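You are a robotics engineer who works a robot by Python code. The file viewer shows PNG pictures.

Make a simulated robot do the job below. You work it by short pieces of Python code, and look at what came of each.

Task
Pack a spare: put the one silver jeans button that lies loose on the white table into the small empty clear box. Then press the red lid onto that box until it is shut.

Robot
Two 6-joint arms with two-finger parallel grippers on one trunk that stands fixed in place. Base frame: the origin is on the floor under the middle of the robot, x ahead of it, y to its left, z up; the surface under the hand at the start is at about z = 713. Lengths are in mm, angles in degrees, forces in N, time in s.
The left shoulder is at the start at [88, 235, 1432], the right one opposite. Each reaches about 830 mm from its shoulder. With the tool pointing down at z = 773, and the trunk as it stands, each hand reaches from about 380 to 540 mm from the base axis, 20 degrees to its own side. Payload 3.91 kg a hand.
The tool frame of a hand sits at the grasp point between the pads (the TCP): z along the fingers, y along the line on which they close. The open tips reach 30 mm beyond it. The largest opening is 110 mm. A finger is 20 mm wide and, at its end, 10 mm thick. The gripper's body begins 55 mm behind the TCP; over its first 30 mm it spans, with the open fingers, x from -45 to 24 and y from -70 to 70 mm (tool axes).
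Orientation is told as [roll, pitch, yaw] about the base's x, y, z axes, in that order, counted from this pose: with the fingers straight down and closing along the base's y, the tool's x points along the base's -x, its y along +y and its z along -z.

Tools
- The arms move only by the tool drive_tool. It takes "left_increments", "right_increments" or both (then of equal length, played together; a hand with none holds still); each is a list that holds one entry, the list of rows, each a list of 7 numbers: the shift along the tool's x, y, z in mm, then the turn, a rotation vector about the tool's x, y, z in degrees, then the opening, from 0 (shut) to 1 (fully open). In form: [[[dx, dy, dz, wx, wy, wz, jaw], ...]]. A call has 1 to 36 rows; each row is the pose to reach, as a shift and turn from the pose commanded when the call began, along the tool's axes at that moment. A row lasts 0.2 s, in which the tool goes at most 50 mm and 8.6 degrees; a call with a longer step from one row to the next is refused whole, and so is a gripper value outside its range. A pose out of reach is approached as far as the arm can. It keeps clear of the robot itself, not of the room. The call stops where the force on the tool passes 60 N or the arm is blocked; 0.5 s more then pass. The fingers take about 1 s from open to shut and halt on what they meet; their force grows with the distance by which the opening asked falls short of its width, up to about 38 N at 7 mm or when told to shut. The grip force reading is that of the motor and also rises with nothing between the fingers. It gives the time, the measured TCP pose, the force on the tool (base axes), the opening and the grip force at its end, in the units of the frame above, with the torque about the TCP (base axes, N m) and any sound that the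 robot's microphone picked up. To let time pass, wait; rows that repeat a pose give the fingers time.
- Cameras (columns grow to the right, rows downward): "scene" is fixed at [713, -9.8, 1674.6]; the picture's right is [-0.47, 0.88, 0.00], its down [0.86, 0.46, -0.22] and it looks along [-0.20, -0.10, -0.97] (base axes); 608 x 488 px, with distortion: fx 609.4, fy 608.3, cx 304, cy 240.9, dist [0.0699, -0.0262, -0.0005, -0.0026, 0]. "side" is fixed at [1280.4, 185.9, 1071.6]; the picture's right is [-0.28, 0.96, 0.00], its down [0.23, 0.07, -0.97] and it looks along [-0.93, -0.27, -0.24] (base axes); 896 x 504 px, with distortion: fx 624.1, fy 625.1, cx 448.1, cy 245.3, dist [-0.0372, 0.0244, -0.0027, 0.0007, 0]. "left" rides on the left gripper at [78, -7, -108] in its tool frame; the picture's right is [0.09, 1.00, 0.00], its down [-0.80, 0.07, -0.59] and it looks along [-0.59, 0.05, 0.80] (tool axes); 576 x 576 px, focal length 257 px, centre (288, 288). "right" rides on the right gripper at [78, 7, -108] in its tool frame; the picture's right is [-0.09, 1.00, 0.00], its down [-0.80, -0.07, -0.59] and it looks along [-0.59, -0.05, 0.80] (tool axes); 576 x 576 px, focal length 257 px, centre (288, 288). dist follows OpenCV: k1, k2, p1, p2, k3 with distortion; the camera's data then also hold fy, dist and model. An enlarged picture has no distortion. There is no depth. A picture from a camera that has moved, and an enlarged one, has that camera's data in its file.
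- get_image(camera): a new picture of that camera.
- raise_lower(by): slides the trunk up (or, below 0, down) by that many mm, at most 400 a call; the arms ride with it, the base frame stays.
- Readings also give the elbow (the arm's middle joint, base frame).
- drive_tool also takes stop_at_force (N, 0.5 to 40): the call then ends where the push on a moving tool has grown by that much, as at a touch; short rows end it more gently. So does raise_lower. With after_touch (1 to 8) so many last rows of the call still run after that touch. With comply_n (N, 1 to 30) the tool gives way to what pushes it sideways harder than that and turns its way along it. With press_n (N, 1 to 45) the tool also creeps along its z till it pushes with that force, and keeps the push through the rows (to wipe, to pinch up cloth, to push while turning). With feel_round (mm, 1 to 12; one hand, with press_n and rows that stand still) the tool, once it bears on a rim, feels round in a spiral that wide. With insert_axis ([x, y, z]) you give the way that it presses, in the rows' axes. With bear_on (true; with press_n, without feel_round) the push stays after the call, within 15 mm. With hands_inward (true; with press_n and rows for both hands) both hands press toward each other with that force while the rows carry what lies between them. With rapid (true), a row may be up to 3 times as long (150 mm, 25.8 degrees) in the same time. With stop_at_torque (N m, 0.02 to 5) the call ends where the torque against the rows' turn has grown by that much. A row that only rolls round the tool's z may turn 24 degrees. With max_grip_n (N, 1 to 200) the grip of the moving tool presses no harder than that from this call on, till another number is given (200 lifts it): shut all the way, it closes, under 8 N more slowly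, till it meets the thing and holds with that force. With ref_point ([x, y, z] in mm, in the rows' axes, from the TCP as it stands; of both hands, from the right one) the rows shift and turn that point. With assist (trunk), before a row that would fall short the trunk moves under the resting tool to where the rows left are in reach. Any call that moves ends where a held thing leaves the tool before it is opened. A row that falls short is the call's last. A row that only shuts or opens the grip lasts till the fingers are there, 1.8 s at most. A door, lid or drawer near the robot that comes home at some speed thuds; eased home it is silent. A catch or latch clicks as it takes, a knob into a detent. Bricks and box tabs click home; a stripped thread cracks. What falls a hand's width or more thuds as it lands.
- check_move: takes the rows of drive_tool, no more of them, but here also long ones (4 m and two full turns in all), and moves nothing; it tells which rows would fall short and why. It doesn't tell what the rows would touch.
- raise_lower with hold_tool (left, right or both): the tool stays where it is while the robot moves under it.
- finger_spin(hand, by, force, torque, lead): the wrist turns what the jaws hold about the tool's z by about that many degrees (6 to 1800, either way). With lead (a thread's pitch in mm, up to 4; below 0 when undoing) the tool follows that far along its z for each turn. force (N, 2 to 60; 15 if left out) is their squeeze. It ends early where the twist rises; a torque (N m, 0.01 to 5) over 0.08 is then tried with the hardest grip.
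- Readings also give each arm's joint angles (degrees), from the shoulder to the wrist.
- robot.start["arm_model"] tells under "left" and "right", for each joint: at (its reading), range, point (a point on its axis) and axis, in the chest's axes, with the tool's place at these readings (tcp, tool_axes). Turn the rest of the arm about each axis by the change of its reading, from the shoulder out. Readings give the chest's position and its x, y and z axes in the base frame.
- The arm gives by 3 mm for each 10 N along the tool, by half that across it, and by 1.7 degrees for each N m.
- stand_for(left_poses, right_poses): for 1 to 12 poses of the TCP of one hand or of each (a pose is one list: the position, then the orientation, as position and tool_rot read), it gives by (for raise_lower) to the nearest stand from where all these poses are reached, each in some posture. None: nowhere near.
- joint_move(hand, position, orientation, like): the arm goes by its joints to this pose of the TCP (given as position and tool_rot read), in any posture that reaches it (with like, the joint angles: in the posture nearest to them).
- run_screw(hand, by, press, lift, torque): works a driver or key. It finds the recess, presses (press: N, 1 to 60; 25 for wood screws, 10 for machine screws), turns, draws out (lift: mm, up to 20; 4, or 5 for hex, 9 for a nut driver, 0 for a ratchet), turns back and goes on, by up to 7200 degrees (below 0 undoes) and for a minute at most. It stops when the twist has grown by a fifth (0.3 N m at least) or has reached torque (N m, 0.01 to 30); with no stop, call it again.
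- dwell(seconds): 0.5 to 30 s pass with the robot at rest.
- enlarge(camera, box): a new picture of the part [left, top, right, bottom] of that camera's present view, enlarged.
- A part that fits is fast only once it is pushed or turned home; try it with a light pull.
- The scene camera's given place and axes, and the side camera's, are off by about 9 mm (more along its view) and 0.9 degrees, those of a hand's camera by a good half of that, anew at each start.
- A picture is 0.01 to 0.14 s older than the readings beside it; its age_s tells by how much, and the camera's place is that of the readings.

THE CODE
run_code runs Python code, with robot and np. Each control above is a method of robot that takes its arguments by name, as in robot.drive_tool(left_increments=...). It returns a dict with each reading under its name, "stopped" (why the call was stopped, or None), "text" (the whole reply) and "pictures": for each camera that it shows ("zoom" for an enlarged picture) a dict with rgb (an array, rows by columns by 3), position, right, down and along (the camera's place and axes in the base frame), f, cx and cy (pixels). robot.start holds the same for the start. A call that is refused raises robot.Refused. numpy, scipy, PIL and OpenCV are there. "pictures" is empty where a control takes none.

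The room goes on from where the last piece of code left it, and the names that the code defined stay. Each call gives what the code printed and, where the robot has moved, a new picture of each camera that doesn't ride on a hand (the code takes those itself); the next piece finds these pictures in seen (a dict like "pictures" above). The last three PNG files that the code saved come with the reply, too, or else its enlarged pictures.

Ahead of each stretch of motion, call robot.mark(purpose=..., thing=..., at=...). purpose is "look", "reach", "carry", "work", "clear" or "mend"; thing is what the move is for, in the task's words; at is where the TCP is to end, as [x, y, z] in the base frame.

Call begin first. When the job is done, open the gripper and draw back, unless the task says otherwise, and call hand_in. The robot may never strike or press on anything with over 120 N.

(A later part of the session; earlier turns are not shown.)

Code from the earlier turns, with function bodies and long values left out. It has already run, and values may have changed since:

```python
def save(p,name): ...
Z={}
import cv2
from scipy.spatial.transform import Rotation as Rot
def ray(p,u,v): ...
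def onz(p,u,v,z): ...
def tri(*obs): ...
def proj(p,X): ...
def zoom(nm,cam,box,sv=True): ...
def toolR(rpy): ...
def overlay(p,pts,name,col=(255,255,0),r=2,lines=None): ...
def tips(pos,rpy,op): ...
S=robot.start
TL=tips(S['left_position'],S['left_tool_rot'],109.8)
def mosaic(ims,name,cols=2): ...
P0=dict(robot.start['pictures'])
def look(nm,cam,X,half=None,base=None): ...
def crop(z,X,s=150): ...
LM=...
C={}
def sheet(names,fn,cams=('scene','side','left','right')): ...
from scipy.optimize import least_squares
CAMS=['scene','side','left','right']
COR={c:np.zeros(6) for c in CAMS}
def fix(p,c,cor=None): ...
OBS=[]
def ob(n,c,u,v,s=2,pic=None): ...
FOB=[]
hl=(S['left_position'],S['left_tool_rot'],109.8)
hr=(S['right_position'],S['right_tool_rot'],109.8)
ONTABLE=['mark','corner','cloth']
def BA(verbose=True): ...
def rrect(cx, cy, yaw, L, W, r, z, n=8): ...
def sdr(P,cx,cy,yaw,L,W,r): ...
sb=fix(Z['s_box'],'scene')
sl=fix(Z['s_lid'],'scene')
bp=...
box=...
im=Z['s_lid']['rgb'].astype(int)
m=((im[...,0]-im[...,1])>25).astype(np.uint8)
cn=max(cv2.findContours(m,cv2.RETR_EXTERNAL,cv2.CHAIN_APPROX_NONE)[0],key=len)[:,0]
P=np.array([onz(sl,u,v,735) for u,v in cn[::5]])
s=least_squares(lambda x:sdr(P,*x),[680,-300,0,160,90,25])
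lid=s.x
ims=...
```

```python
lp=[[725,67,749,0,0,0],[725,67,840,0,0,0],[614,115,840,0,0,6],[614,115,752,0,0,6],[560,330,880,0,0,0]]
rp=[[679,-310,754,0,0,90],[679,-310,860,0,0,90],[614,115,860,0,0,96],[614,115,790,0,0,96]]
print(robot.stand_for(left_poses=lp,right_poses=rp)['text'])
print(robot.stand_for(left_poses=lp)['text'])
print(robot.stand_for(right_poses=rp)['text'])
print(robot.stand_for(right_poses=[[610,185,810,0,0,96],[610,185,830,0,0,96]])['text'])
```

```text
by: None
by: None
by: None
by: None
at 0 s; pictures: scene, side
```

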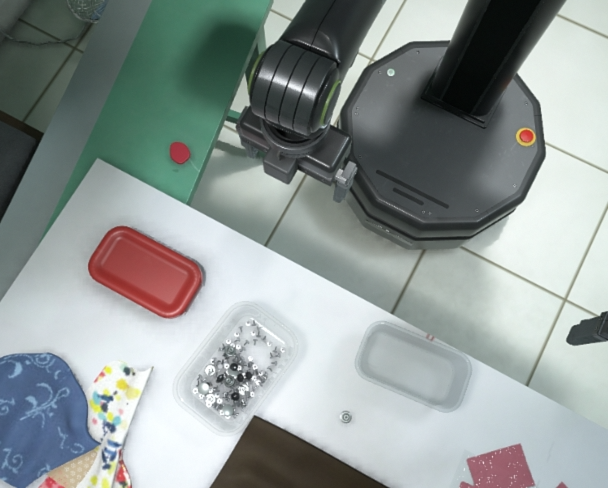

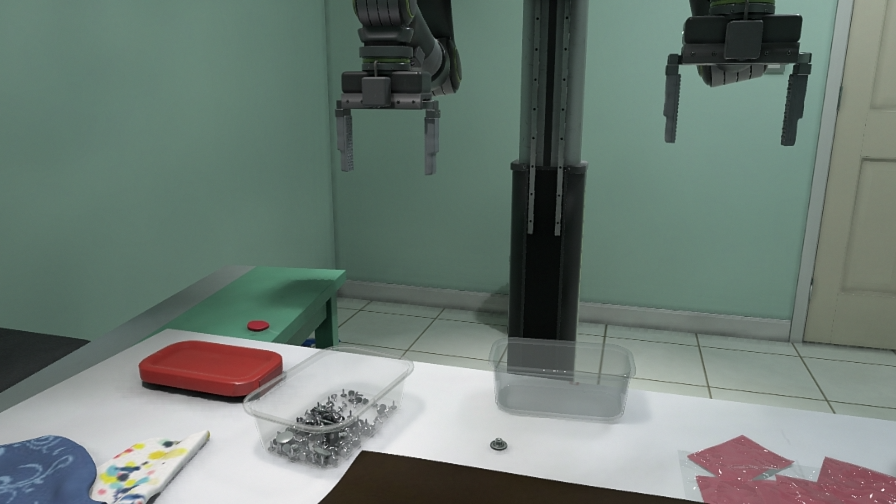

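```python
AM=S['arm_model'];CH=np.array(S['chest position']);CA=np.array(S['chest axes']).T
def fk(h,q,dz=0,pts=False):
    m=AM[h];R=np.eye(3);t=np.zeros(3);J=[]
    for i in range(7):
        a=np.array(m['axis'][i]);p=np.array(m['point'][i]);J.append(R@p+t)
        if np.linalg.norm(a)<.5: continue
        Ri=Rot.from_rotvec(a/np.linalg.norm(a)*np.radians(q[i]-m['at'][i])).as_matrix()
        t=R@(p-Ri@p)+t;R=R@Ri
    P=CH+[0,0,dz]+CA@(R@np.array(m['tcp'])+t);Rt=CA@R@np.array(m['tool_axes']).T
    if pts: return P,Rt,[CH+[0,0,dz]+CA@j for j in J]
    return P,Rt
idx=[0,1,3,4,5,6]
def ik(h,pos,R,dz,q0=None):
    m=AM[h];rg=np.array(m['range'])[idx];q=np.array(m['at'] if q0 is None else q0,float)
    if np.shape(R)==(3,): R=toolR(R)
    def f(x):
        q[idx]=x;P,Rt=fk(h,q,dz);return np.r_[P-pos,5*np.degrees(Rot.from_matrix(Rt@R.T).as_rotvec())]
    s=least_squares(f,np.clip(q[idx],rg[:,0]+.01,rg[:,1]-.01),bounds=(rg[:,0],rg[:,1]));q[idx]=s.x
    return q.copy(),np.linalg.norm(s.fun)
print(fk('left',S['left_joint angles']),fk('right',S['right_joint angles']))
for h,p in [('left',lp[0]),('left',lp[3]),('right',rp[0]),('right',rp[3]),('right',lp[0]),('left',[614,115,790,0,0,-84])]:
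    print(h,p,robot.stand_for(**{h+'_poses':[p]})['text'])
    for dz in(-100,-200,-300,-350,-400,-450,-500):
        q,e=ik(h,np.array(p[:3]),p[3:],dz);print('  ',dz,q,round(e,1))
```

```text
(array([ 528. ,  276.6, 1048.3]), array([[-1., -0.,  0.],
       [-0.,  1.,  0.],
       [-0.,  0., -1.]])) (array([ 490.8, -141.5,  995.6]), array([[-1., -0.,  0.],
       [-0.,  1.,  0.],
       [-0.,  0., -1.]]))
left [725, 67, 749, 0, 0, 0] by: None
   -100 [ 56.4  -5.7   0.    7.1   3.2 -51.5  15.1] 108.2
   -200 [ 64.1  -4.9   0.    7.1   5.8 -61.9  15.2] 64.9
   -300 [ 72.5  -3.7   0.    7.1   8.5 -72.7  15.4] 33.1
   -350 [ 76.7  -3.    0.    7.1   9.9 -78.   15.4] 21.7
   -400 [ 81.1  -2.1   0.    7.1  11.3 -83.1  15.5] 13.4
   -450 [ 85.4  -1.1   0.    7.1  12.6 -87.9  15.5] 8.1
   -500 [ 89.8  -0.    0.    7.1  13.8 -92.4  15.6] 6.1
left [614, 115, 752, 0, 0, 6] by: -300.0
   -100 [ 52.2  -4.4   0.    7.1   3.  -55.3  19.1] 19.3
   -200 [ 43.4  -4.7   0.   43.5   0.2 -85.2  19. ] 0.0
   -300 [  43.8   -4.6    0.    62.6    0.4 -104.7   19.1] 0.0
   -350 [  46.2   -4.1    0.    68.2    1.4 -112.7   19.8] 0.0
   -400 [  50.6   -3.     0.    67.9    3.5 -115.    20.9] 20.4
   -450 [  56.8   -1.4    0.    63.3    6.6 -115.    22.3] 47.4
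   -500 [  65.7    0.5    0.    54.2   10.4 -115.    23.4] 69.8
right [679, -310, 754, 0, 0, 90] by: -400.0
   -100 [ 51.7  12.3   0.    7.1  15.1 -53.9 -96.2] 59.3
   -200 [ 59.1  14.5   0.    7.1  15.6 -65.6 -96.4] 14.5
   -300 [ 54.   16.9   0.   36.7  15.8 -91.3 -91.8] 0.0
   -350 [  54.5   18.3    0.    45.2   16.9 -100.2  -90.3] 0.0
   -400 [  56.6   19.7    0.    50.4   18.1 -107.4  -89.1] 0.0
   -450 [  59.8   21.1    0.    53.3   19.3 -113.6  -88.2] 0.0
   -500 [  65.9   22.4    0.    48.6   19.8 -115.   -89. ] 14.1
right [614, 115, 790, 0, 0, 96] by: None
   -100 [ 58.3 -21.9   0.    7.   -6.5 -56.7 -62.7] 68.6
   -200 [ 67.8 -22.1   0.    7.   -1.1 -67.9 -62.2] 29.1
   -300 [ 78.1 -21.5   0.    7.    4.9 -79.  -61.8] 1.4
   -350 [ 72.9 -21.7   0.   26.3   1.9 -94.3 -61.7] 0.0
   -400 [  74.8  -21.2    0.    32.8    3.2 -102.3  -61.2] 0.0
   -450 [  78.8  -20.2    0.    35.4    5.9 -108.1  -60.2] 0.0
   -500 [  84.3  -18.7    0.    35.1    9.7 -112.2  -59. ] 0.0
right [725, 67, 749, 0, 0, 0] by: None
   -100 [ 58.  -14.7   0.    7.   -2.1 -50.   25.2] 143.3
   -200 [ 66.  -14.5   0.    7.    1.6 -59.6  25.6] 101.4
   -300 [ 74.6 -13.8   0.    7.    5.7 -69.6  25.8] 70.5
   -350 [ 79.  -13.2   0.    7.    7.8 -74.6  26. ] 59.5
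   -400 [ 83.5 -12.4   0.    7.    9.9 -79.3  26.1] 51.4
   -450 [ 88.  -11.5   0.    7.   11.9 -83.9  26.2] 46.3
   -500 [ 92.4 -10.4   0.    7.   13.9 -88.1  26.3] 44.2
left [614, 115, 790, 0, 0, -84] by: -300.0
   -100 [ 54.3  -4.2   0.    9.3   3.6 -61.3 -70.8] 0.0
   -200 [ 42.6  -4.8   0.   52.4  -0.  -93.4 -71.1] 0.0
   -300 [  45.6   -4.3    0.    67.     1.1 -110.8  -70.4] 0.0
   -350 [  49.3   -3.4    0.    68.6    2.9 -115.   -69.4] 13.4
   -400 [  55.1   -1.9    0.    64.7    5.8 -115.   -68.1] 41.3
   -450 [  63.2    0.     0.    57.     9.4 -115.   -66.8] 65.0
   -500 [  75.8    2.1    0.    41.2   13.2 -115.   -66.5] 81.8
at 0 s; pictures: scene, side
```

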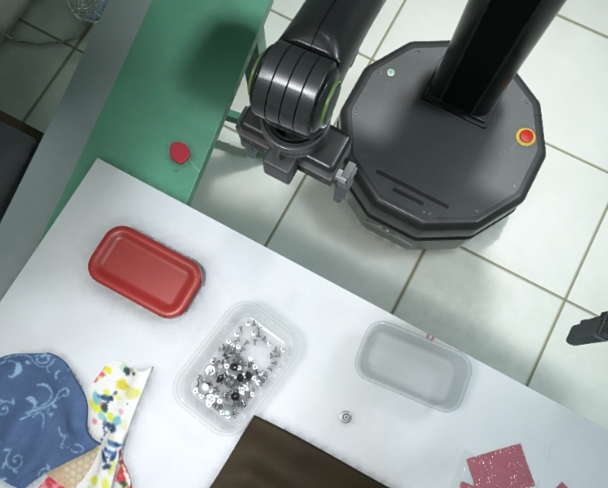

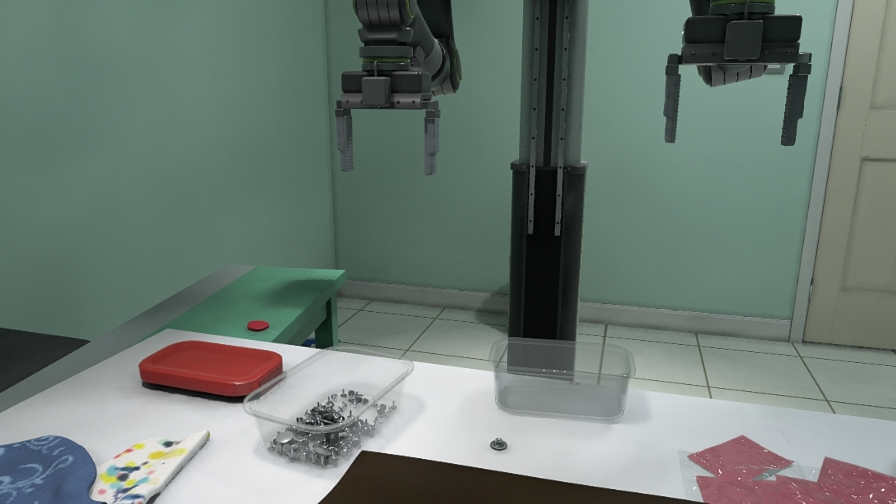

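```python
def leanR(yaw,lean): return toolR([0,-lean,yaw])   # fingers point toward the yaw direction
print(leanR(0,25)[:,2]*100,leanR(90,25)[:,2]*100)
for dz in(-180,-220,-260,-300):
  for lean in(15,25,35):
    out=[]
    for h,tip,yaw in [('left',[725,67,722],-10),('right',[679,-310,728],90),('right',[614,115,765],96)]:
        R=leanR(yaw,lean);q,e=ik(h,np.array(tip)-30*R[:,2],R,dz);out.append((q[[1,3,5]].round().tolist(),round(e,1)))
    print(dz,lean,out)
  q,e=ik('left',np.array([614,115,752]),[0,0,6],dz);print('  in box',q,e)
```

```text
[ 42.3   0.  -90.6] [  0.   42.3 -90.6]
-180 15 [([-6.0, 7.0, -47.0], np.float64(32.1)), ([18.0, 7.0, -66.0], np.float64(31.4)), ([-18.0, 7.0, -62.0], np.float64(18.0))]
-180 25 [([-6.0, 7.0, -37.0], np.float64(10.2)), ([21.0, 7.0, -69.0], np.float64(43.3)), ([-15.0, 7.0, -60.0], np.float64(12.8))]
-180 35 [([-7.0, 24.0, -34.0], np.float64(0.0)), ([23.0, 7.0, -72.0], np.float64(58.2)), ([-12.0, 7.0, -59.0], np.float64(12.6))]
  in box [ 44.6  -4.6   0.   37.3   0.6 -80.2  19.1] 2.36113814194168e-13
-220 15 [([-5.0, 7.0, -52.0], np.float64(15.4)), ([20.0, 7.0, -71.0], np.float64(16.0)), ([-18.0, 7.0, -66.0], np.float64(4.0))]
-220 25 [([-6.0, 26.0, -52.0], np.float64(0.0)), ([22.0, 7.0, -73.0], np.float64(27.6)), ([-15.0, 17.0, -69.0], np.float64(0.0))]
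-220 35 [([-8.0, 41.0, -47.0], np.float64(0.0)), ([24.0, 7.0, -76.0], np.float64(42.2)), ([-12.0, 19.0, -69.0], np.float64(0.0))]
  in box [ 42.8  -4.8   0.   48.5   0.  -89.7  18.9] 7.81611839069606e-12
-260 15 [([-5.0, 7.0, -56.0], np.float64(0.8)), ([21.0, 7.0, -75.0], np.float64(2.5)), ([-18.0, 26.0, -80.0], np.float64(0.0))]
-260 25 [([-7.0, 40.0, -63.0], np.float64(0.0)), ([23.0, 7.0, -78.0], np.float64(13.8)), ([-16.0, 34.0, -81.0], np.float64(0.0))]
-260 35 [([-8.0, 51.0, -56.0], np.float64(0.0)), ([25.0, 7.0, -80.0], np.float64(27.8)), ([-13.0, 36.0, -79.0], np.float64(0.0))]
  in box [ 42.8  -4.8   0.   56.5   0.  -97.6  18.9] 1.0581195994981226e-12
-300 15 [([-5.0, 30.0, -73.0], np.float64(0.0)), ([22.0, 28.0, -89.0], np.float64(0.0)), ([-18.0, 36.0, -89.0], np.float64(0.0))]
-300 25 [([-7.0, 49.0, -71.0], np.float64(0.0)), ([24.0, 7.0, -82.0], np.float64(1.8)), ([-16.0, 42.0, -88.0], np.float64(0.0))]
-300 35 [([-8.0, 59.0, -64.0], np.float64(0.0)), ([27.0, 7.0, -84.0], np.float64(15.2)), ([-13.0, 44.0, -86.0], np.float64(0.0))]
  in box [  43.8   -4.6    0.    62.6    0.4 -104.7   19.1] 8.971462229181746e-13
at 0 s; pictures: none, as the robot has not moved
```

```python
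from scipy.spatial.transform import Slerp
CMD={h:[np.array(S[h+'_position'],float),toolR(S[h+'_tool_rot']),1.0] for h in('left','right')}
def row(h,P,R,j,ref=None):
    P0_,R0_=(ref or CMD[h])[:2]
    return [float(a) for a in np.r_[R0_.T@(np.array(P)-P0_),np.degrees(Rot.from_matrix(R0_.T@R).as_rotvec()),j]]
for dz in(320,350):
  for lean in (10,15):
    R=leanR(-10,lean);P=np.array([729,67,721+dz])-30*R[:,2]
    rows=[row('left',P,R,.3),row('left',P+[-10,0,80],R,.3),row('left',P+[-105,48,80],R,.3),row('left',P+[-105,48,3],R,.3)]
    print(dz,lean,'L',robot.check_move(left_increments=[rows])['text'],ik('left',P,R,0))
    R=leanR(90,lean);P=np.array([679,-310,726+dz])-30*R[:,2];R2=leanR(96,lean);P2=np.array([614,116,762+dz])-30*R2[:,2]
    rows=[row('right',P,R,1),row('right',P+[0,0,90],R,1),row('right',P2+[0,0,50],R2,1),row('right',P2,R2,1)]
    lr=[row('left',[560,330,1060],leanR(0,10),1)]*4
    print(dz,lean,'R',robot.check_move(right_increments=[rows],left_increments=[lr])['text'],ik('right',P2,R2,0))
```

```text
320 10 L every row is in reach (array([ 73.5,  -3.8,   0. ,   7.1,   7.8, -67.2,   5.9]), np.float64(0.7465307792878384))
320 10 R every row is in reach (array([ 64.9, -19.7,   0. ,  34.5,   7.7, -91.7, -65.1]), np.float64(1.7055530743737608e-12))
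320 15 L every row is in reach (array([ 60.9,  -4.6,   0. ,  32.3,   2.9, -75.6,   6.8]), np.float64(2.6356400416641234e-13))
320 15 R every row is in reach (array([ 62. , -18.5,   0. ,  38.9,  11.7, -92. , -66.5]), np.float64(2.1895941369620452e-13))
350 10 L left hand would fall short: row 3 (row 3: joint 5 at its end (1 is at the shoulder); short by 19.0 mm and 0.0 degrees; another posture of the arm reaches the last pose; with assist the robot looks for a place from which the rows are in reach) (array([ 68.3,  -3.6,   0. ,  24. ,   6. , -79.2,   6.8]), np.float64(4.592985545804946e-13))
350 10 R right hand would fall short: row 3 (row 3: joint 5 at its end (1 is at the shoulder); short by 347.0 mm and 5.0 degrees; another posture of the arm reaches the last pose; with assist the robot looks for a place from which the rows are in reach) (array([ 65.7, -19.6,   0. ,  38.9,   8.2, -96.7, -64.2]), np.float64(3.41631089445348e-13))
350 15 L every row is in reach (array([ 60.8,  -4.4,   0. ,  38.4,   3. , -81.6,   6.9]), np.float64(3.720505652767544e-11))
350 15 R every row is in reach (array([ 63.1, -18.4,   0. ,  42.9,  12.3, -96.7, -65.2]), np.float64(2.588068181565036e-13))
at 0 s; pictures: scene, side
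```

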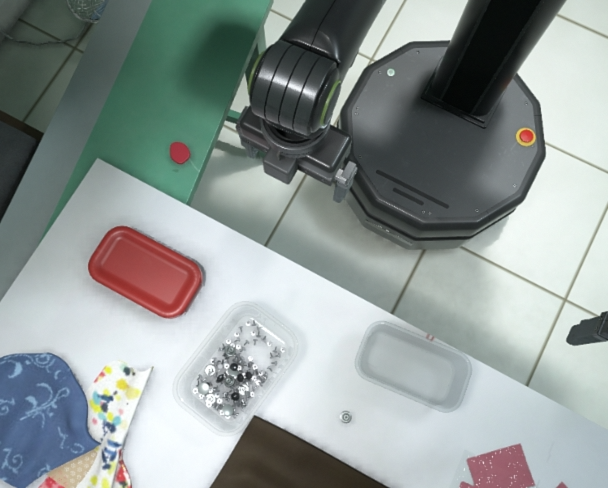

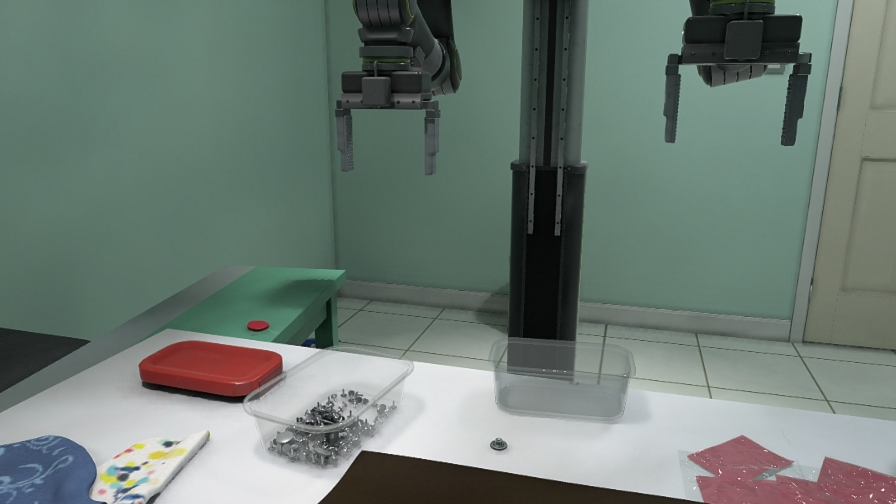

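```python
LAST={}
def upd(r,show=True):
    global LAST
    LAST=r
    if show:
        for h in('left','right'):
            print(h,r[h+'_position'],r[h+'_tool_rot'],'F',r[h+'_force'],'T',r[h+'_ft_torque'],'op',r[h+'_opening'],r[h+'_finger_force'],'q',r[h+'_joint angles'])
        print('t',r['time_s'],'stopped',r['stopped'],'chest',r['chest position'],{k:v for k,v in r.items() if k not in S})
    return r
def sync(h,r=None):
    r=r or LAST;CMD[h][0]=np.array(r[h+'_position'],float);CMD[h][1]=toolR(r[h+'_tool_rot'])
def path(h,wps,n,ease=True,sm=0):
    W=[CMD[h]]+[[np.array(w[0],float),w[1],w[2]] for w in wps]
    d=[0]
    for a,b in zip(W[:-1],W[1:]):
        d.append(d[-1]+max(np.linalg.norm(b[0]-a[0]),3*np.degrees(Rot.from_matrix(a[1].T@b[1]).magnitude()),1e-3))
    d=np.array(d)/d[-1];t=np.arange(1,n+1)/n
    s=np.clip((.6*(3*t**2-2*t**3)+.4*t) if ease else t,0,1)
    PP=np.array([w[0] for w in W]);f=lambda u:np.array([np.interp(u,d,PP[:,k]) for k in range(3)]).T
    Ps=[]
    for u in s:
        w=min(sm,u,1-u);Ps.append(f(np.linspace(u-w,u+w,9)).mean(0))
    Rs=Slerp(d,Rot.from_matrix([w[1] for w in W]))(s).as_matrix();js=np.interp(s,d,[w[2] for w in W])
    return [[p,R,float(j)] for p,R,j in zip(Ps,Rs,js)]
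def args(paths): return {h+'_increments':[[row(h,*p) for p in pp]] for h,pp in paths.items()}
def chk(**paths):
    t=robot.check_move(**args(paths))['text'];print(t);return 'every row is in reach' in t
def go(paths,**kw):
    r=upd(robot.drive_tool(**args(paths),**kw))
    for h,pp in paths.items():
        CMD[h]=[pp[-1][0].copy(),pp[-1][1].copy(),pp[-1][2]]
        if r['stopped']: sync(h,r)
    return r
pl=path('left',[([703,71,1047],leanR(-10,14),.34)],15)
pr=path('right',[([672,-318,1040],leanR(90,12),1)],15)
if chk(left=pl,right=pr):
    robot.mark(purpose='reach',thing='silver jeans button (left hand) and red lid (right hand)',at=[703,71,847])
    go(dict(left=pl,right=pr))
    if not LAST['stopped']:
        upd(robot.raise_lower(by=-200))
```

```text
every row is in reach
left [703.1, 71.7, 1047.8] [-0.1, -14.1, -10.1] F [-0.3, 0.9, -0.3] T [0.0, -0.01, -0.01] op 37.4 0.0 q [54.1, -5.7, 0.0, 42.3, 0.8, -79.6, 6.3]
right [670.7, -318.2, 1041.5] [-0.1, -12.1, 89.9] F [-0.4, -0.1, 0.0] T [0.02, 0.01, 0.0] op 109.8 0.0 q [50.6, 21.1, 0.0, 38.3, 30.6, -91.2, -95.2]
t 4.3 stopped None chest [7.0, -1.6, 1430.0] {"left joints allow a turn about the tool's z of": [170.0, -160.0], "right joints allow a turn about the tool's z of": [260.0, -70.0]}
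left [702.3, 69.9, 849.3] [-0.1, -14.1, -10.1] F [0.0, 0.0, -0.6] T [0.0, -0.04, -0.03] op 37.4 0.1 q [54.3, -5.7, 0.0, 41.8, 0.9, -79.4, 6.3]
right [669.3, -319.1, 843.2] [-0.1, -12.1, 89.9] F [-0.7, -0.7, -0.3] T [0.01, 0.0, -0.02] op 109.8 0.1 q [51.1, 21.2, 0.0, 37.3, 30.6, -90.8, -95.5]
t 7.3 stopped None chest [7.0, -0.6, 1231.5] {}
at 7 s; pictures: scene, side
```

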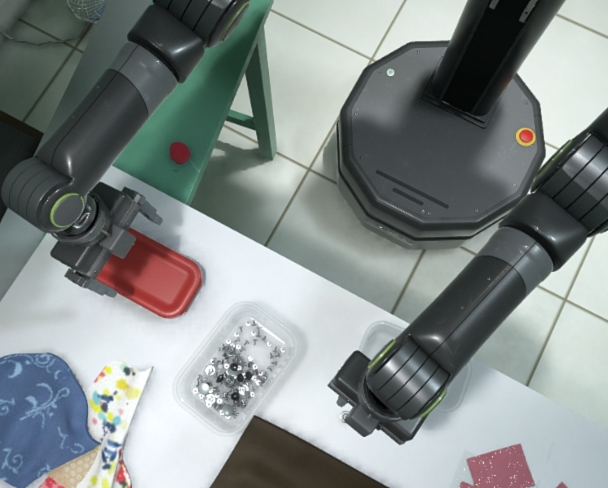

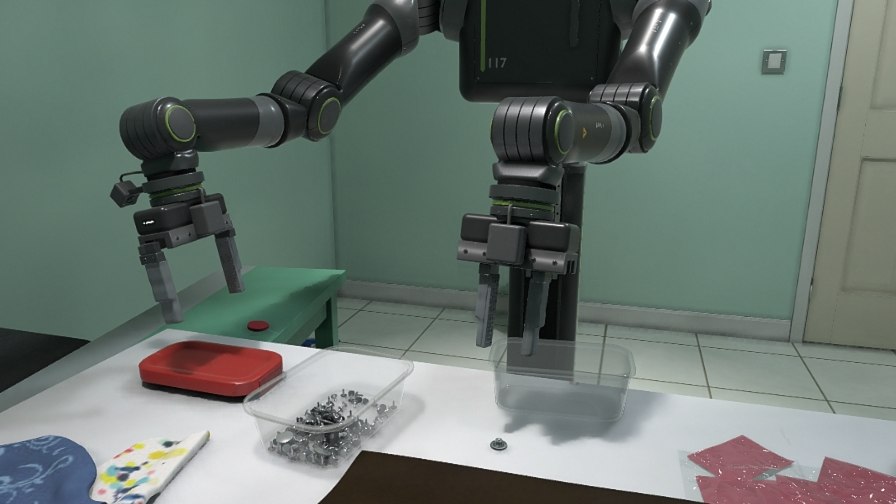

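```python
print(LAST['text'])
def hand(h,r=None):
    r=r or LAST;return (r[h+'_position'],r[h+'_tool_rot'],r[h+'_opening'])
def snap(nm,c):
    r=robot.get_image(camera=c);Z[nm]=r['pictures'][c]
    if c in('left','right'):
        h=hand(c);A=np.array([Z[nm]['right'],Z[nm]['down'],Z[nm]['along']]).T
        print(c,'cam in tool',toolR(h[1]).T@(Z[nm]['position']-np.array(h[0])),(toolR(h[1]).T@A[:,2])*1000)
    return Z[nm]
snap('left1','left');snap('right1','right');H1={h:hand(h) for h in('left','right')}
lid=np.array([679.4,-309.8,-.1,169,97,28])
def circ(c,r,z): a=np.linspace(0,2*np.pi,25);return np.c_[c[0]+r*np.cos(a),c[1]+r*np.sin(a),np.full(25,z)]
a=overlay(fix(Z['left1'],'left'),np.r_[tips(*hand('left')),[LM['btn']],[LM['mark']]],None,lines=[rrect(*box,775)])
b=overlay(fix(Z['right1'],'right'),np.r_[tips(*hand('right')),[LM['corner']],[LM['cloth']]],None,lines=[rrect(*lid,728),rrect(*lid,741)])
mosaic([a,b],'m1.png')
```

```text
time_s: 7.3
left_position: [702.3, 69.9, 849.3]
left_tool_rot: [-0.1, -14.1, -10.1]
left_force: [0.0, 0.0, -0.6]
left_ft_torque: [0.0, -0.04, -0.03]
left_opening: 37.4
left_finger_force: 0.1
left_joint angles: [54.3, -5.7, 0.0, 41.8, 0.9, -79.4, 6.3]
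left_elbow: [372.7, 159.8, 1041.5]
right_position: [669.3, -319.1, 843.2]
right_tool_rot: [-0.1, -12.1, 89.9]
right_force: [-0.7, -0.7, -0.3]
right_ft_torque: [0.01, 0.0, -0.02]
right_opening: 109.8
right_finger_force: 0.1
right_joint angles: [51.1, 21.2, 0.0, 37.3, 30.6, -90.8, -95.5]
right_elbow: [376.9, -325.8, 1051.3]
trunk travel left (down, up): [-725.0, 215.0]
chest position: [7.0, -0.6, 1231.5]
chest axes: [[1.0, 0.0, -0.0053], [0.0, 1.0, 0.0011], [0.0053, -0.0011, 1.0]]
left cam in tool [  78.6   -6.9 -108.3] [-592.2   51.6  804.1]
right cam in tool [  79.3    5.4 -110. ] [-593.5  -51.4  803.2]
at 7 s; pictures: m1.png
```

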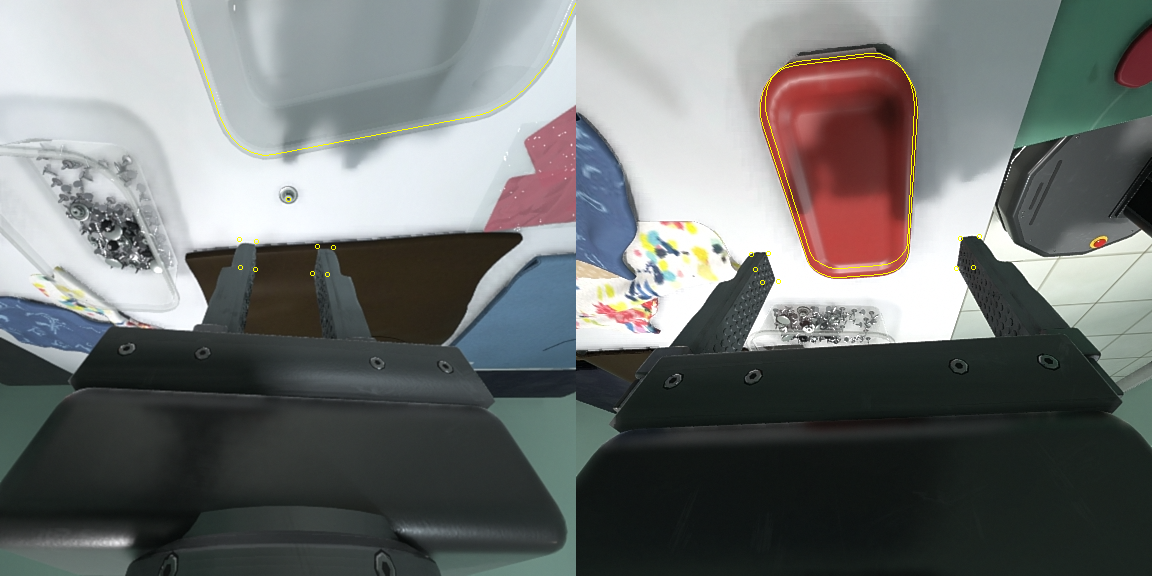

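```python
zoom('l1_btn','left',[230,175,340,285],False);zoom('r1_lid','right',[140,35,390,285],False);zoom('r1_end','right',[180,20,350,190],False)
a=overlay(fix(Z['l1_btn'],'left'),np.r_[tips(*hand('left')),[LM['btn']]],None)
b=overlay(fix(Z['r1_lid'],'right'),None,None)
mosaic([a,b],'m1.png')
zoom('d1_L','side',[440,290,590,374],False);zoom('d1_R','side',[125,260,275,344],False)
mosaic([overlay(fix(Z['d1_L'],'side'),tips(*hand('left')),None),overlay(fix(Z['d1_R'],'side'),tips(*hand('right')),None)],'m2.png',1)
zoom('l1_box','left',[170,0,370,200],False);zoom('l1_box2','left',[376,0,576,200],False)
mosaic([overlay(Z[n],None,None) for n in('l1_box','l1_box2','r1_end')],'m3.png',3)
```

```text
at 7 s; pictures: m1.png, m2.png, m3.png
```

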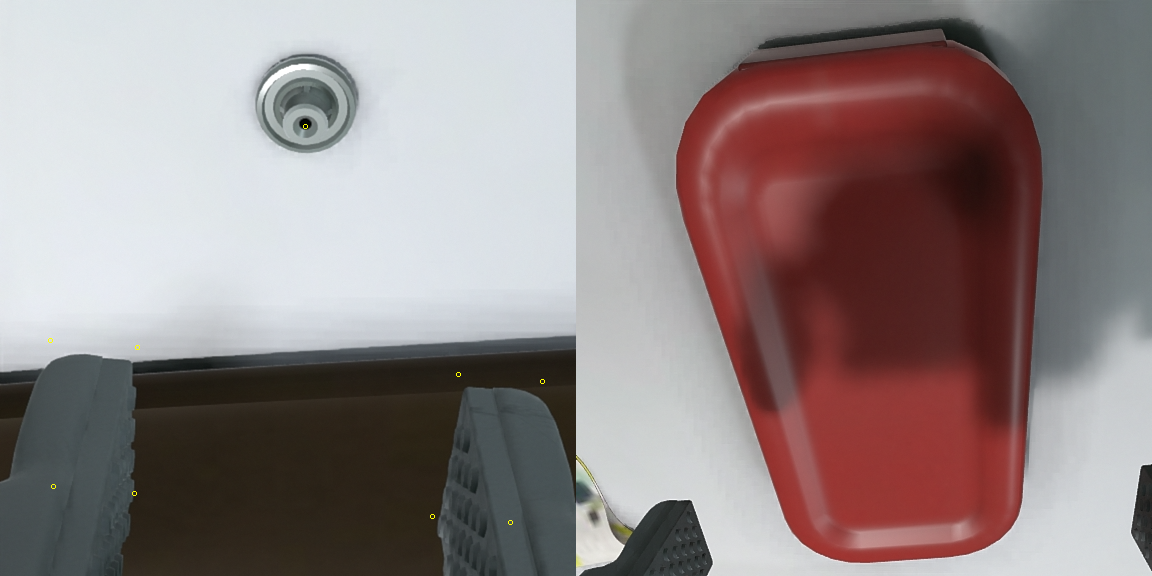

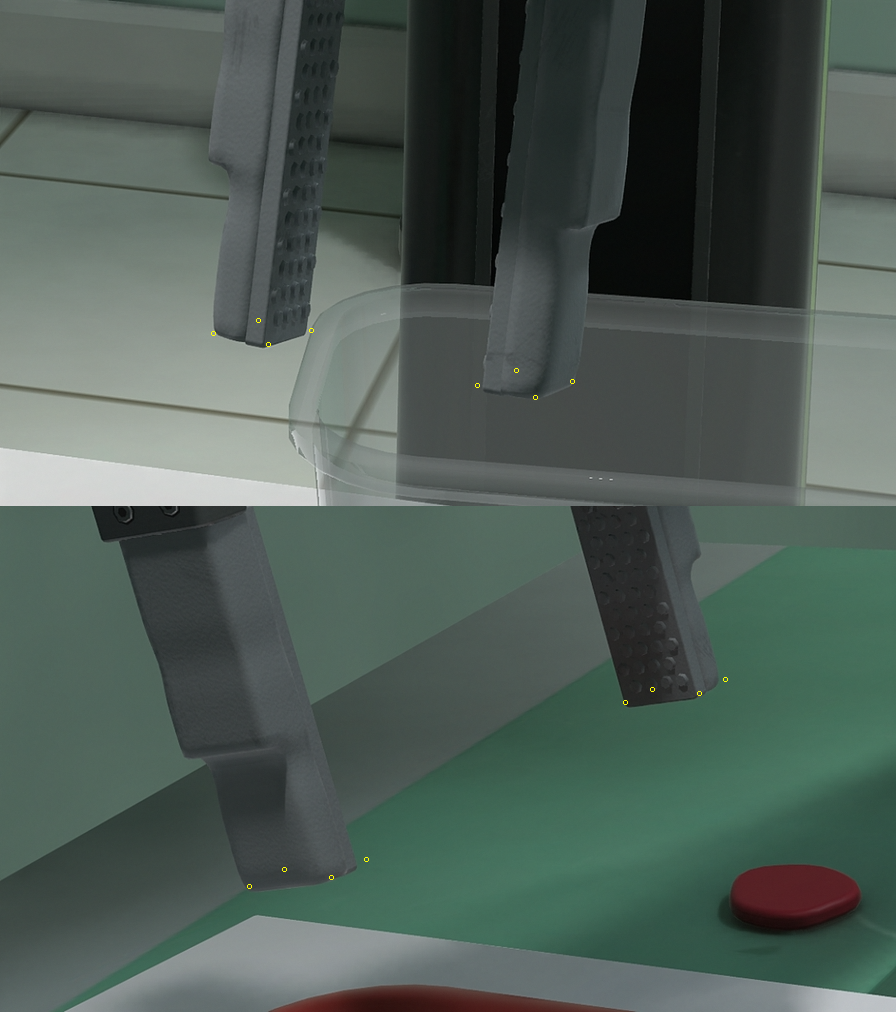

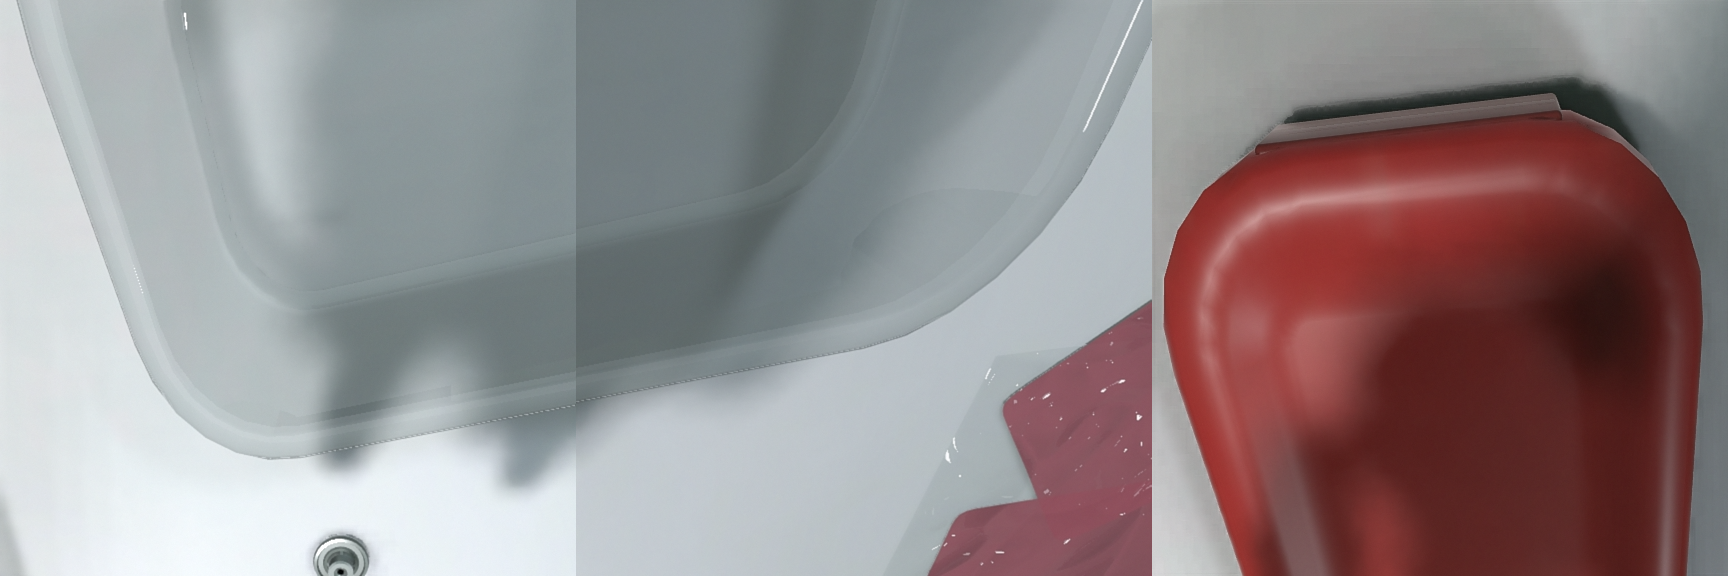

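```python
MNT={'left':np.array([78,-7,-108.]),'right':np.array([78,7,-108.])}
SH={} # (shot,hand): reading, camera-derived tcp
def shot(k,h,hd,pic):
    SH[k,h]=dict(hd=hd,cam=np.array(pic['position'])-toolR(hd[1])@MNT[h]);SH[k,h]['tcp']=(SH[k,h]['cam']+hd[0])/2
shot(0,'left',hl,P0['left']);shot(0,'right',hr,P0['right']);shot(1,'left',H1['left'],Z['left1']);shot(1,'right',H1['right'],Z['right1'])
print(Z['left1']['position'],Z['l1_btn']['position'],Z['l1_box']['position'])
O2=[o+(0,) for o in OBS]
F2=[(c,p,u,v,s,(0,'left' if h is hl else 'right'),sx,sy) for c,p,u,v,s,h,sx,sy in FOB]
O2+=[('btn','left',Z['l1_btn'],305.5,124.5,2,1)]
F2+=[('left',Z['l1_btn'],131,359,3,(1,'left'),1,-1),('left',Z['l1_btn'],466,387,3,(1,'left'),1,1),('left',Z['l1_btn'],440,520,4,(1,'left'),-1,1),
 ('side',Z['d1_L'],265,348,2,(1,'left'),-1,-1),('side',Z['d1_L'],306,335,2,(1,'left'),1,-1),('side',Z['d1_L'],482,390,2,(1,'left'),-1,1),
 ('side',Z['d1_R'],626,201,2,(1,'right'),1,1),('side',Z['d1_R'],699,192,2,(1,'right'),-1,1),('side',Z['d1_R'],358,362,3,(1,'right'),-1,-1)]
def cam(p,c,k=None,cor=None,tcp=None):
    q=fix(p,c,cor)
    if c in MNT and k is not None: q['position']=q['position']+(SH[k,c]['tcp'] if tcp is None else tcp)-SH[k,c]['cam']
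    return q
def BA2():
    global ZT
    names=sorted({o[0] for o in O2});sk=list(SH);n0=28+3*len(sk)
    def res(x):
        cor={c:x[6*i:6*i+6] for i,c in enumerate(CAMS)};e,w,zt,zf=x[24:28]
        T={k:x[28+3*i:31+3*i] for i,k in enumerate(sk)}
        L={n:x[n0+3*i:n0+3+3*i] for i,n in enumerate(names)};r=[]
        for n,c,p,u,v,s,k in O2: r+=list((proj(cam(p,c,k,cor[c],T.get((k,c))),L[n])[0]-[u,v])/s)
        for c,p,u,v,s,k,sx,sy in F2:
            h=SH[k]['hd'];X=T[k]+toolR(h[1])@[sx*w,sy*(h[2]/2+e),zf]
            r+=list((proj(cam(p,c,k[0],cor[c],T.get((k[0],c))),X)[0]-[u,v])/s)
        for c in CAMS:
            k=1 if c in('scene','side') else .55
            r+=list(cor[c][:3]/(np.array([5,5,8])*k))+list(cor[c][3:]/(.55*k))
        for k in sk: r+=list((T[k]-SH[k]['hd'][0])/1.)+list((T[k]-SH[k]['cam'])/1.)
        r+=[(e-.5)/.7,(w-10)/.4,(zt-713)/5,(zf-30)/.3]
        for n in ONTABLE: r.append((L[n][2]-zt)/.5)
        for n in ['tile','t2','t4','t5']: r.append(L[n][2]/1)
        a=L['t5']-L['tile'];r+=list((L['tile']-L['t4']-a)[:2]/1.5)+list((L['t5']-L['t2']-[a[1],-a[0],0])[:2]/3)
        return np.array(r)
    x0=np.r_[np.concatenate([COR[c] for c in CAMS]),.9,9.7,718,30,np.concatenate([SH[k]['tcp'] for k in sk]),np.concatenate([LM[n] for n in names])]
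    s=least_squares(res,x0,loss='soft_l1',f_scale=1.5);x=s.x
    for i,c in enumerate(CAMS): COR[c]=x[6*i:6*i+6];print(c,np.round(COR[c],2).tolist())
    print('e,w,zt,zf',x[24:28]);ZT=x[26]
    for i,k in enumerate(sk): SH[k]['tcp']=x[28+3*i:31+3*i];print(k,SH[k]['tcp'],'-read',SH[k]['tcp']-SH[k]['hd'][0],'-cam',SH[k]['tcp']-SH[k]['cam'])
    for i,n in enumerate(names): LM[n]=x[n0+3*i:n0+3+3*i];print(n,LM[n])
    r=res(x)
    for i,o in enumerate(O2+F2):
        if np.abs(r[2*i:2*i+2]).max()>1.2: print('  res',i,o[0],o[1] if isinstance(o[1],str) else o[5:],r[2*i:2*i+2])
    print('cost',s.cost)
BA2()
q=cam(Z['l1_btn'],'left',1);print('disc',np.linalg.norm(onz(q,256,104,721)-onz(q,358,104,721)),onz(q,307,104,721))
```

```text
[600.1  81.3 935.2] [600.1  81.3 935.2] [600.1  81.3 935.2]
scene [-2.96, 0.7, -6.37, 0.46, -0.03, -0.56]
side [-8.94, -0.38, -1.96, 0.24, -0.16, -0.18]
left [1.18, -2.26, -5.25, -0.29, 0.27, -0.1]
right [0.74, -2.12, 5.47, 0.06, -0.04, -0.17]
e,w,zt,zf [  0.8   9.7 719.7  30. ]
(0, 'left') [ 531.2  277.4 1047. ] -read [-1.   0.  -0.1] -cam [ 0.8 -0.3  0. ]
(0, 'right') [ 493.9 -141.4  995. ] -read [-0.4 -0.1  1.4] -cam [-0.2  0.4 -1. ]
(1, 'left') [702.4  69.9 849.5] -read [ 0.1 -0.   0.2] -cam [ 0.7 -0.3  0. ]
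(1, 'right') [ 670.  -319.5  843.6] -read [ 0.7 -0.4  0.4] -cam [-0.9  1.3 -1.2]
btn [723.7  66.7 727.8]
cloth [ 796.7 -226.2  719.7]
corner [ 552.2 -486.9  719.7]
mark [556.5 127.3 719.8]
pink [632.4 310.8 721.1]
t2 [165.7 511.8  -0. ]
t4 [ 564.3 -289.4   -0. ]
t5 [564.9 511.1  -0. ]
tab1 [ 705.  -224.   742.7]
tab2 [ 654.3 -224.9  741.2]
tile [564.5 111.    0. ]
  res 45 left ((1, 'left'), -1, 1) [-0.5  1.3]
cost 19.213743833503397
disc 17.906793808442632 [723.7  67.  721. ]
at 7 s; pictures: none, as the robot has not moved
```

```python
RL=leanR(-10,14);fw=np.array([np.cos(np.radians(-10)),np.sin(np.radians(-10)),0])
btn=np.array([723.7,66.9,0])
G=btn+4.5*fw+[0,0,719.5+2.6]-30*RL[:,2];print(G)
robot.mark(purpose='reach',thing='silver jeans button',at=G.tolist())
upd(robot.raise_lower(by=-130,hold_tool='both'))
sync('left');sync('right')
if not LAST['stopped']:
    pl=path('left',[(G+[-2,0,35],RL,.34),(G+[0,0,7],RL,.34)],8,sm=.15)
    if chk(left=pl):
        go(dict(left=pl))
        snap('left2','left');shot(2,'left',hand('left'),Z['left2'])
        zoom('l2_btn','left',[235,200,345,310],False);zoom('d2_L','side',[430,390,580,474],False)
        overlay(cam(Z['l2_btn'],'left',2),np.array([LM['btn']]),'m1.png')
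        overlay(fix(Z['d2_L'],'side'),tips(*hand('left')),'m2.png')
```

```text
[721.   67.4 751.2]
left [701.9, 70.2, 849.8] [-0.1, -14.2, -10.1] F [0.5, -0.3, -0.2] T [0.0, -0.03, -0.02] op 37.4 0.1 q [59.7, -4.2, 0.0, 57.3, 3.2, -99.8, 7.4]
right [668.7, -317.8, 843.0] [-0.1, -12.1, 90.0] F [0.1, -0.2, 0.4] T [-0.01, 0.02, 0.04] op 109.8 0.1 q [54.6, 25.4, 0.0, 54.8, 34.9, -110.2, -86.9]
t 9.8 stopped None chest [6.1, -1.5, 1101.6] {}
every row is in reach
left [720.2, 66.5, 759.8] [-0.1, -13.9, -10.1] F [-0.3, 0.3, 0.8] T [0.0, 0.01, -0.01] op 37.4 0.1 q [60.0, -4.6, 0.0, 38.3, 2.9, -81.5, 6.8]
right [669.3, -318.1, 843.4] [0.0, -12.1, 90.0] F [0.1, 0.1, -0.5] T [0.01, -0.01, -0.01] op 109.8 0.0 q [54.5, 25.3, 0.0, 54.8, 34.8, -110.2, -86.9]
t 12.5 stopped None chest [6.2, -1.5, 1101.6] {"left joints allow a turn about the tool's z of": [180.0, -160.0]}
left cam in tool [  78.3   -6.  -108.3] [-592.    52.3  804.1]
at 12 s; pictures: scene, side, m1.png, m2.png
```

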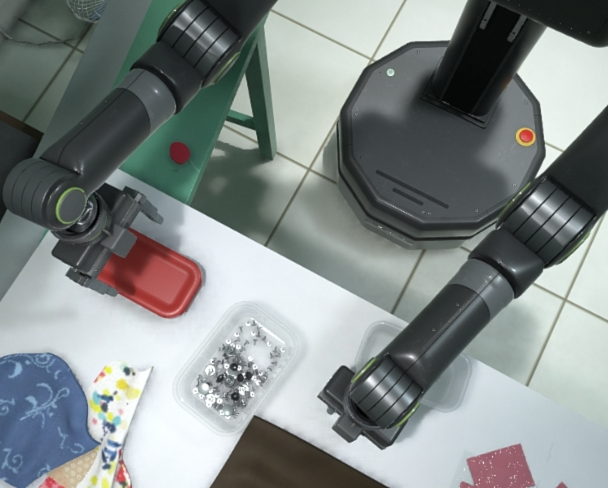

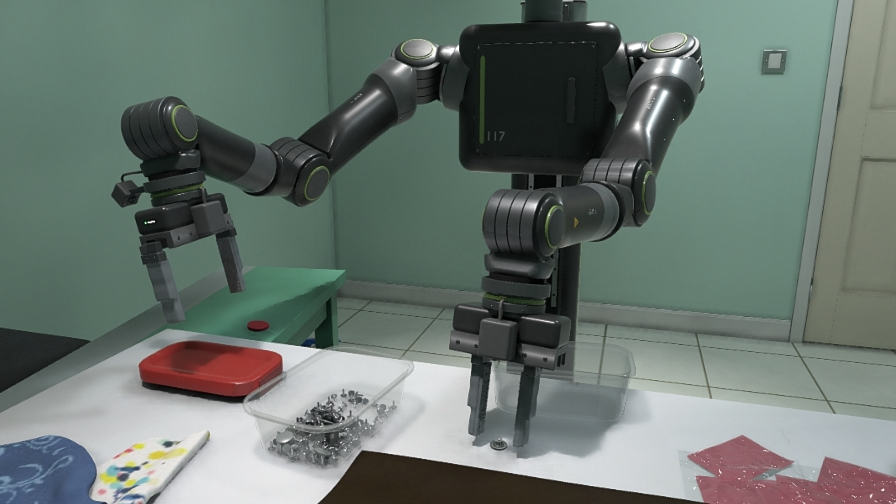

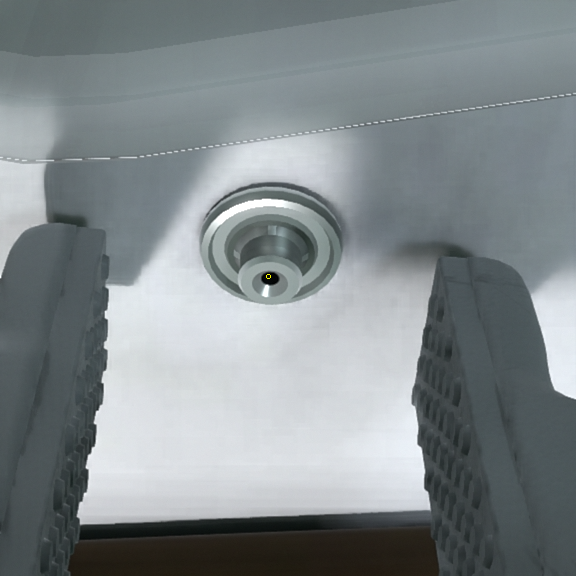

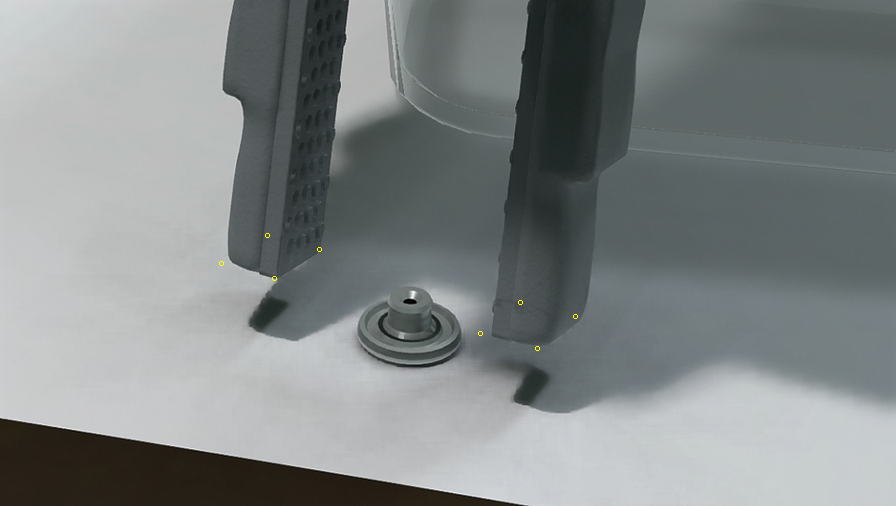

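```python
O2+=[('btn','left',Z['l2_btn'],269.5,279,2,2)]
F2+=[('left',Z['l2_btn'],105,229,3,(2,'left'),1,-1),('left',Z['l2_btn'],440,256,3,(2,'left'),1,1),
 ('side',Z['d2_L'],277,278,2,(2,'left'),-1,-1),('side',Z['d2_L'],322,250,3,(2,'left'),1,-1),('side',Z['d2_L'],491,334,2,(2,'left'),-1,1)]
BA2()
P=CMD['left'][0].copy()
zs=[2,4,5.5,6.5,7.2,7.8,8.4,9,9.6,10.2,10.8]
pl=[[P+[0,0,-z],RL,.34] for z in zs]
go(dict(left=pl),stop_at_force=2)
zoom('l3_btn','left',[235,200,345,310],False);zoom('d3_L','side',[430,390,580,474],False)
mosaic([overlay(Z['l3_btn'],None,None),overlay(Z['d3_L'],None,None)],'m1.png')
```

```text
scene [-2.87, 0.56, -6.19, 0.45, -0.03, -0.56]
side [-9.19, -0.46, -1.86, 0.24, -0.15, -0.17]
left [1.02, -2.32, -5.13, -0.31, 0.28, -0.1]
right [0.72, -2.17, 5.53, 0.04, -0.03, -0.16]
e,w,zt,zf [  0.8   9.7 719.9  30. ]
(0, 'left') [ 531.2  277.3 1047. ] -read [-1.  -0.1 -0.1] -cam [ 0.9 -0.4  0. ]
(0, 'right') [ 493.9 -141.4  995. ] -read [-0.4 -0.1  1.4] -cam [-0.2  0.4 -1. ]
(1, 'left') [702.5  69.8 849.5] -read [ 0.2 -0.1  0.2] -cam [ 0.8 -0.3  0.1]
(1, 'right') [ 669.9 -319.5  843.7] -read [ 0.6 -0.4  0.5] -cam [-0.9  1.3 -1.2]
(2, 'left') [720.   67.2 759.8] -read [-0.2  0.7 -0. ] -cam [-0.  -0.4 -0.2]
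btn [723.8  66.7 727.9]
cloth [ 796.8 -226.2  719.8]
corner [ 552.3 -486.8  719.9]
mark [556.6 127.3 720. ]
pink [632.6 310.7 721.2]
t2 [166.2 511.7  -0. ]
t4 [ 564.7 -289.3   -0. ]
t5 [565.3 511.1  -0. ]
tab1 [ 705.1 -224.   742.8]
tab2 [ 654.4 -224.8  741.4]
tile [565. 111.   0.]
  res 46 left ((1, 'left'), -1, 1) [-0.3  1.2]
cost 21.39367942262087
left [720.7, 68.1, 750.6] [-0.1, -13.9, -10.1] F [0.0, -0.4, 1.5] T [0.04, -0.04, -0.02] op 37.3 0.3 q [59.8, -4.7, 0.0, 37.3, 2.8, -80.2, 6.7]
right [669.4, -318.0, 843.4] [0.0, -12.1, 90.0] F [0.4, -0.5, 0.0] T [0.04, 0.02, 0.05] op 109.8 0.0 q [54.5, 25.3, 0.0, 54.8, 34.8, -110.2, -86.9]
t 14.3 stopped stopped in row 7 (left hand): the force on the tool changed by as much as was asked; the commanded pose now lies on the row's line, as far along as the tool got chest [6.2, -1.5, 1101.5] {"left joints allow a turn about the tool's z of": [180.0, -160.0], 'stopped in row 7 (left hand)': "the force on the tool changed by as much as was asked; the commanded pose now lies on the row's line, as far along as the tool got"}
at 14 s; pictures: scene, side, m1.png
```

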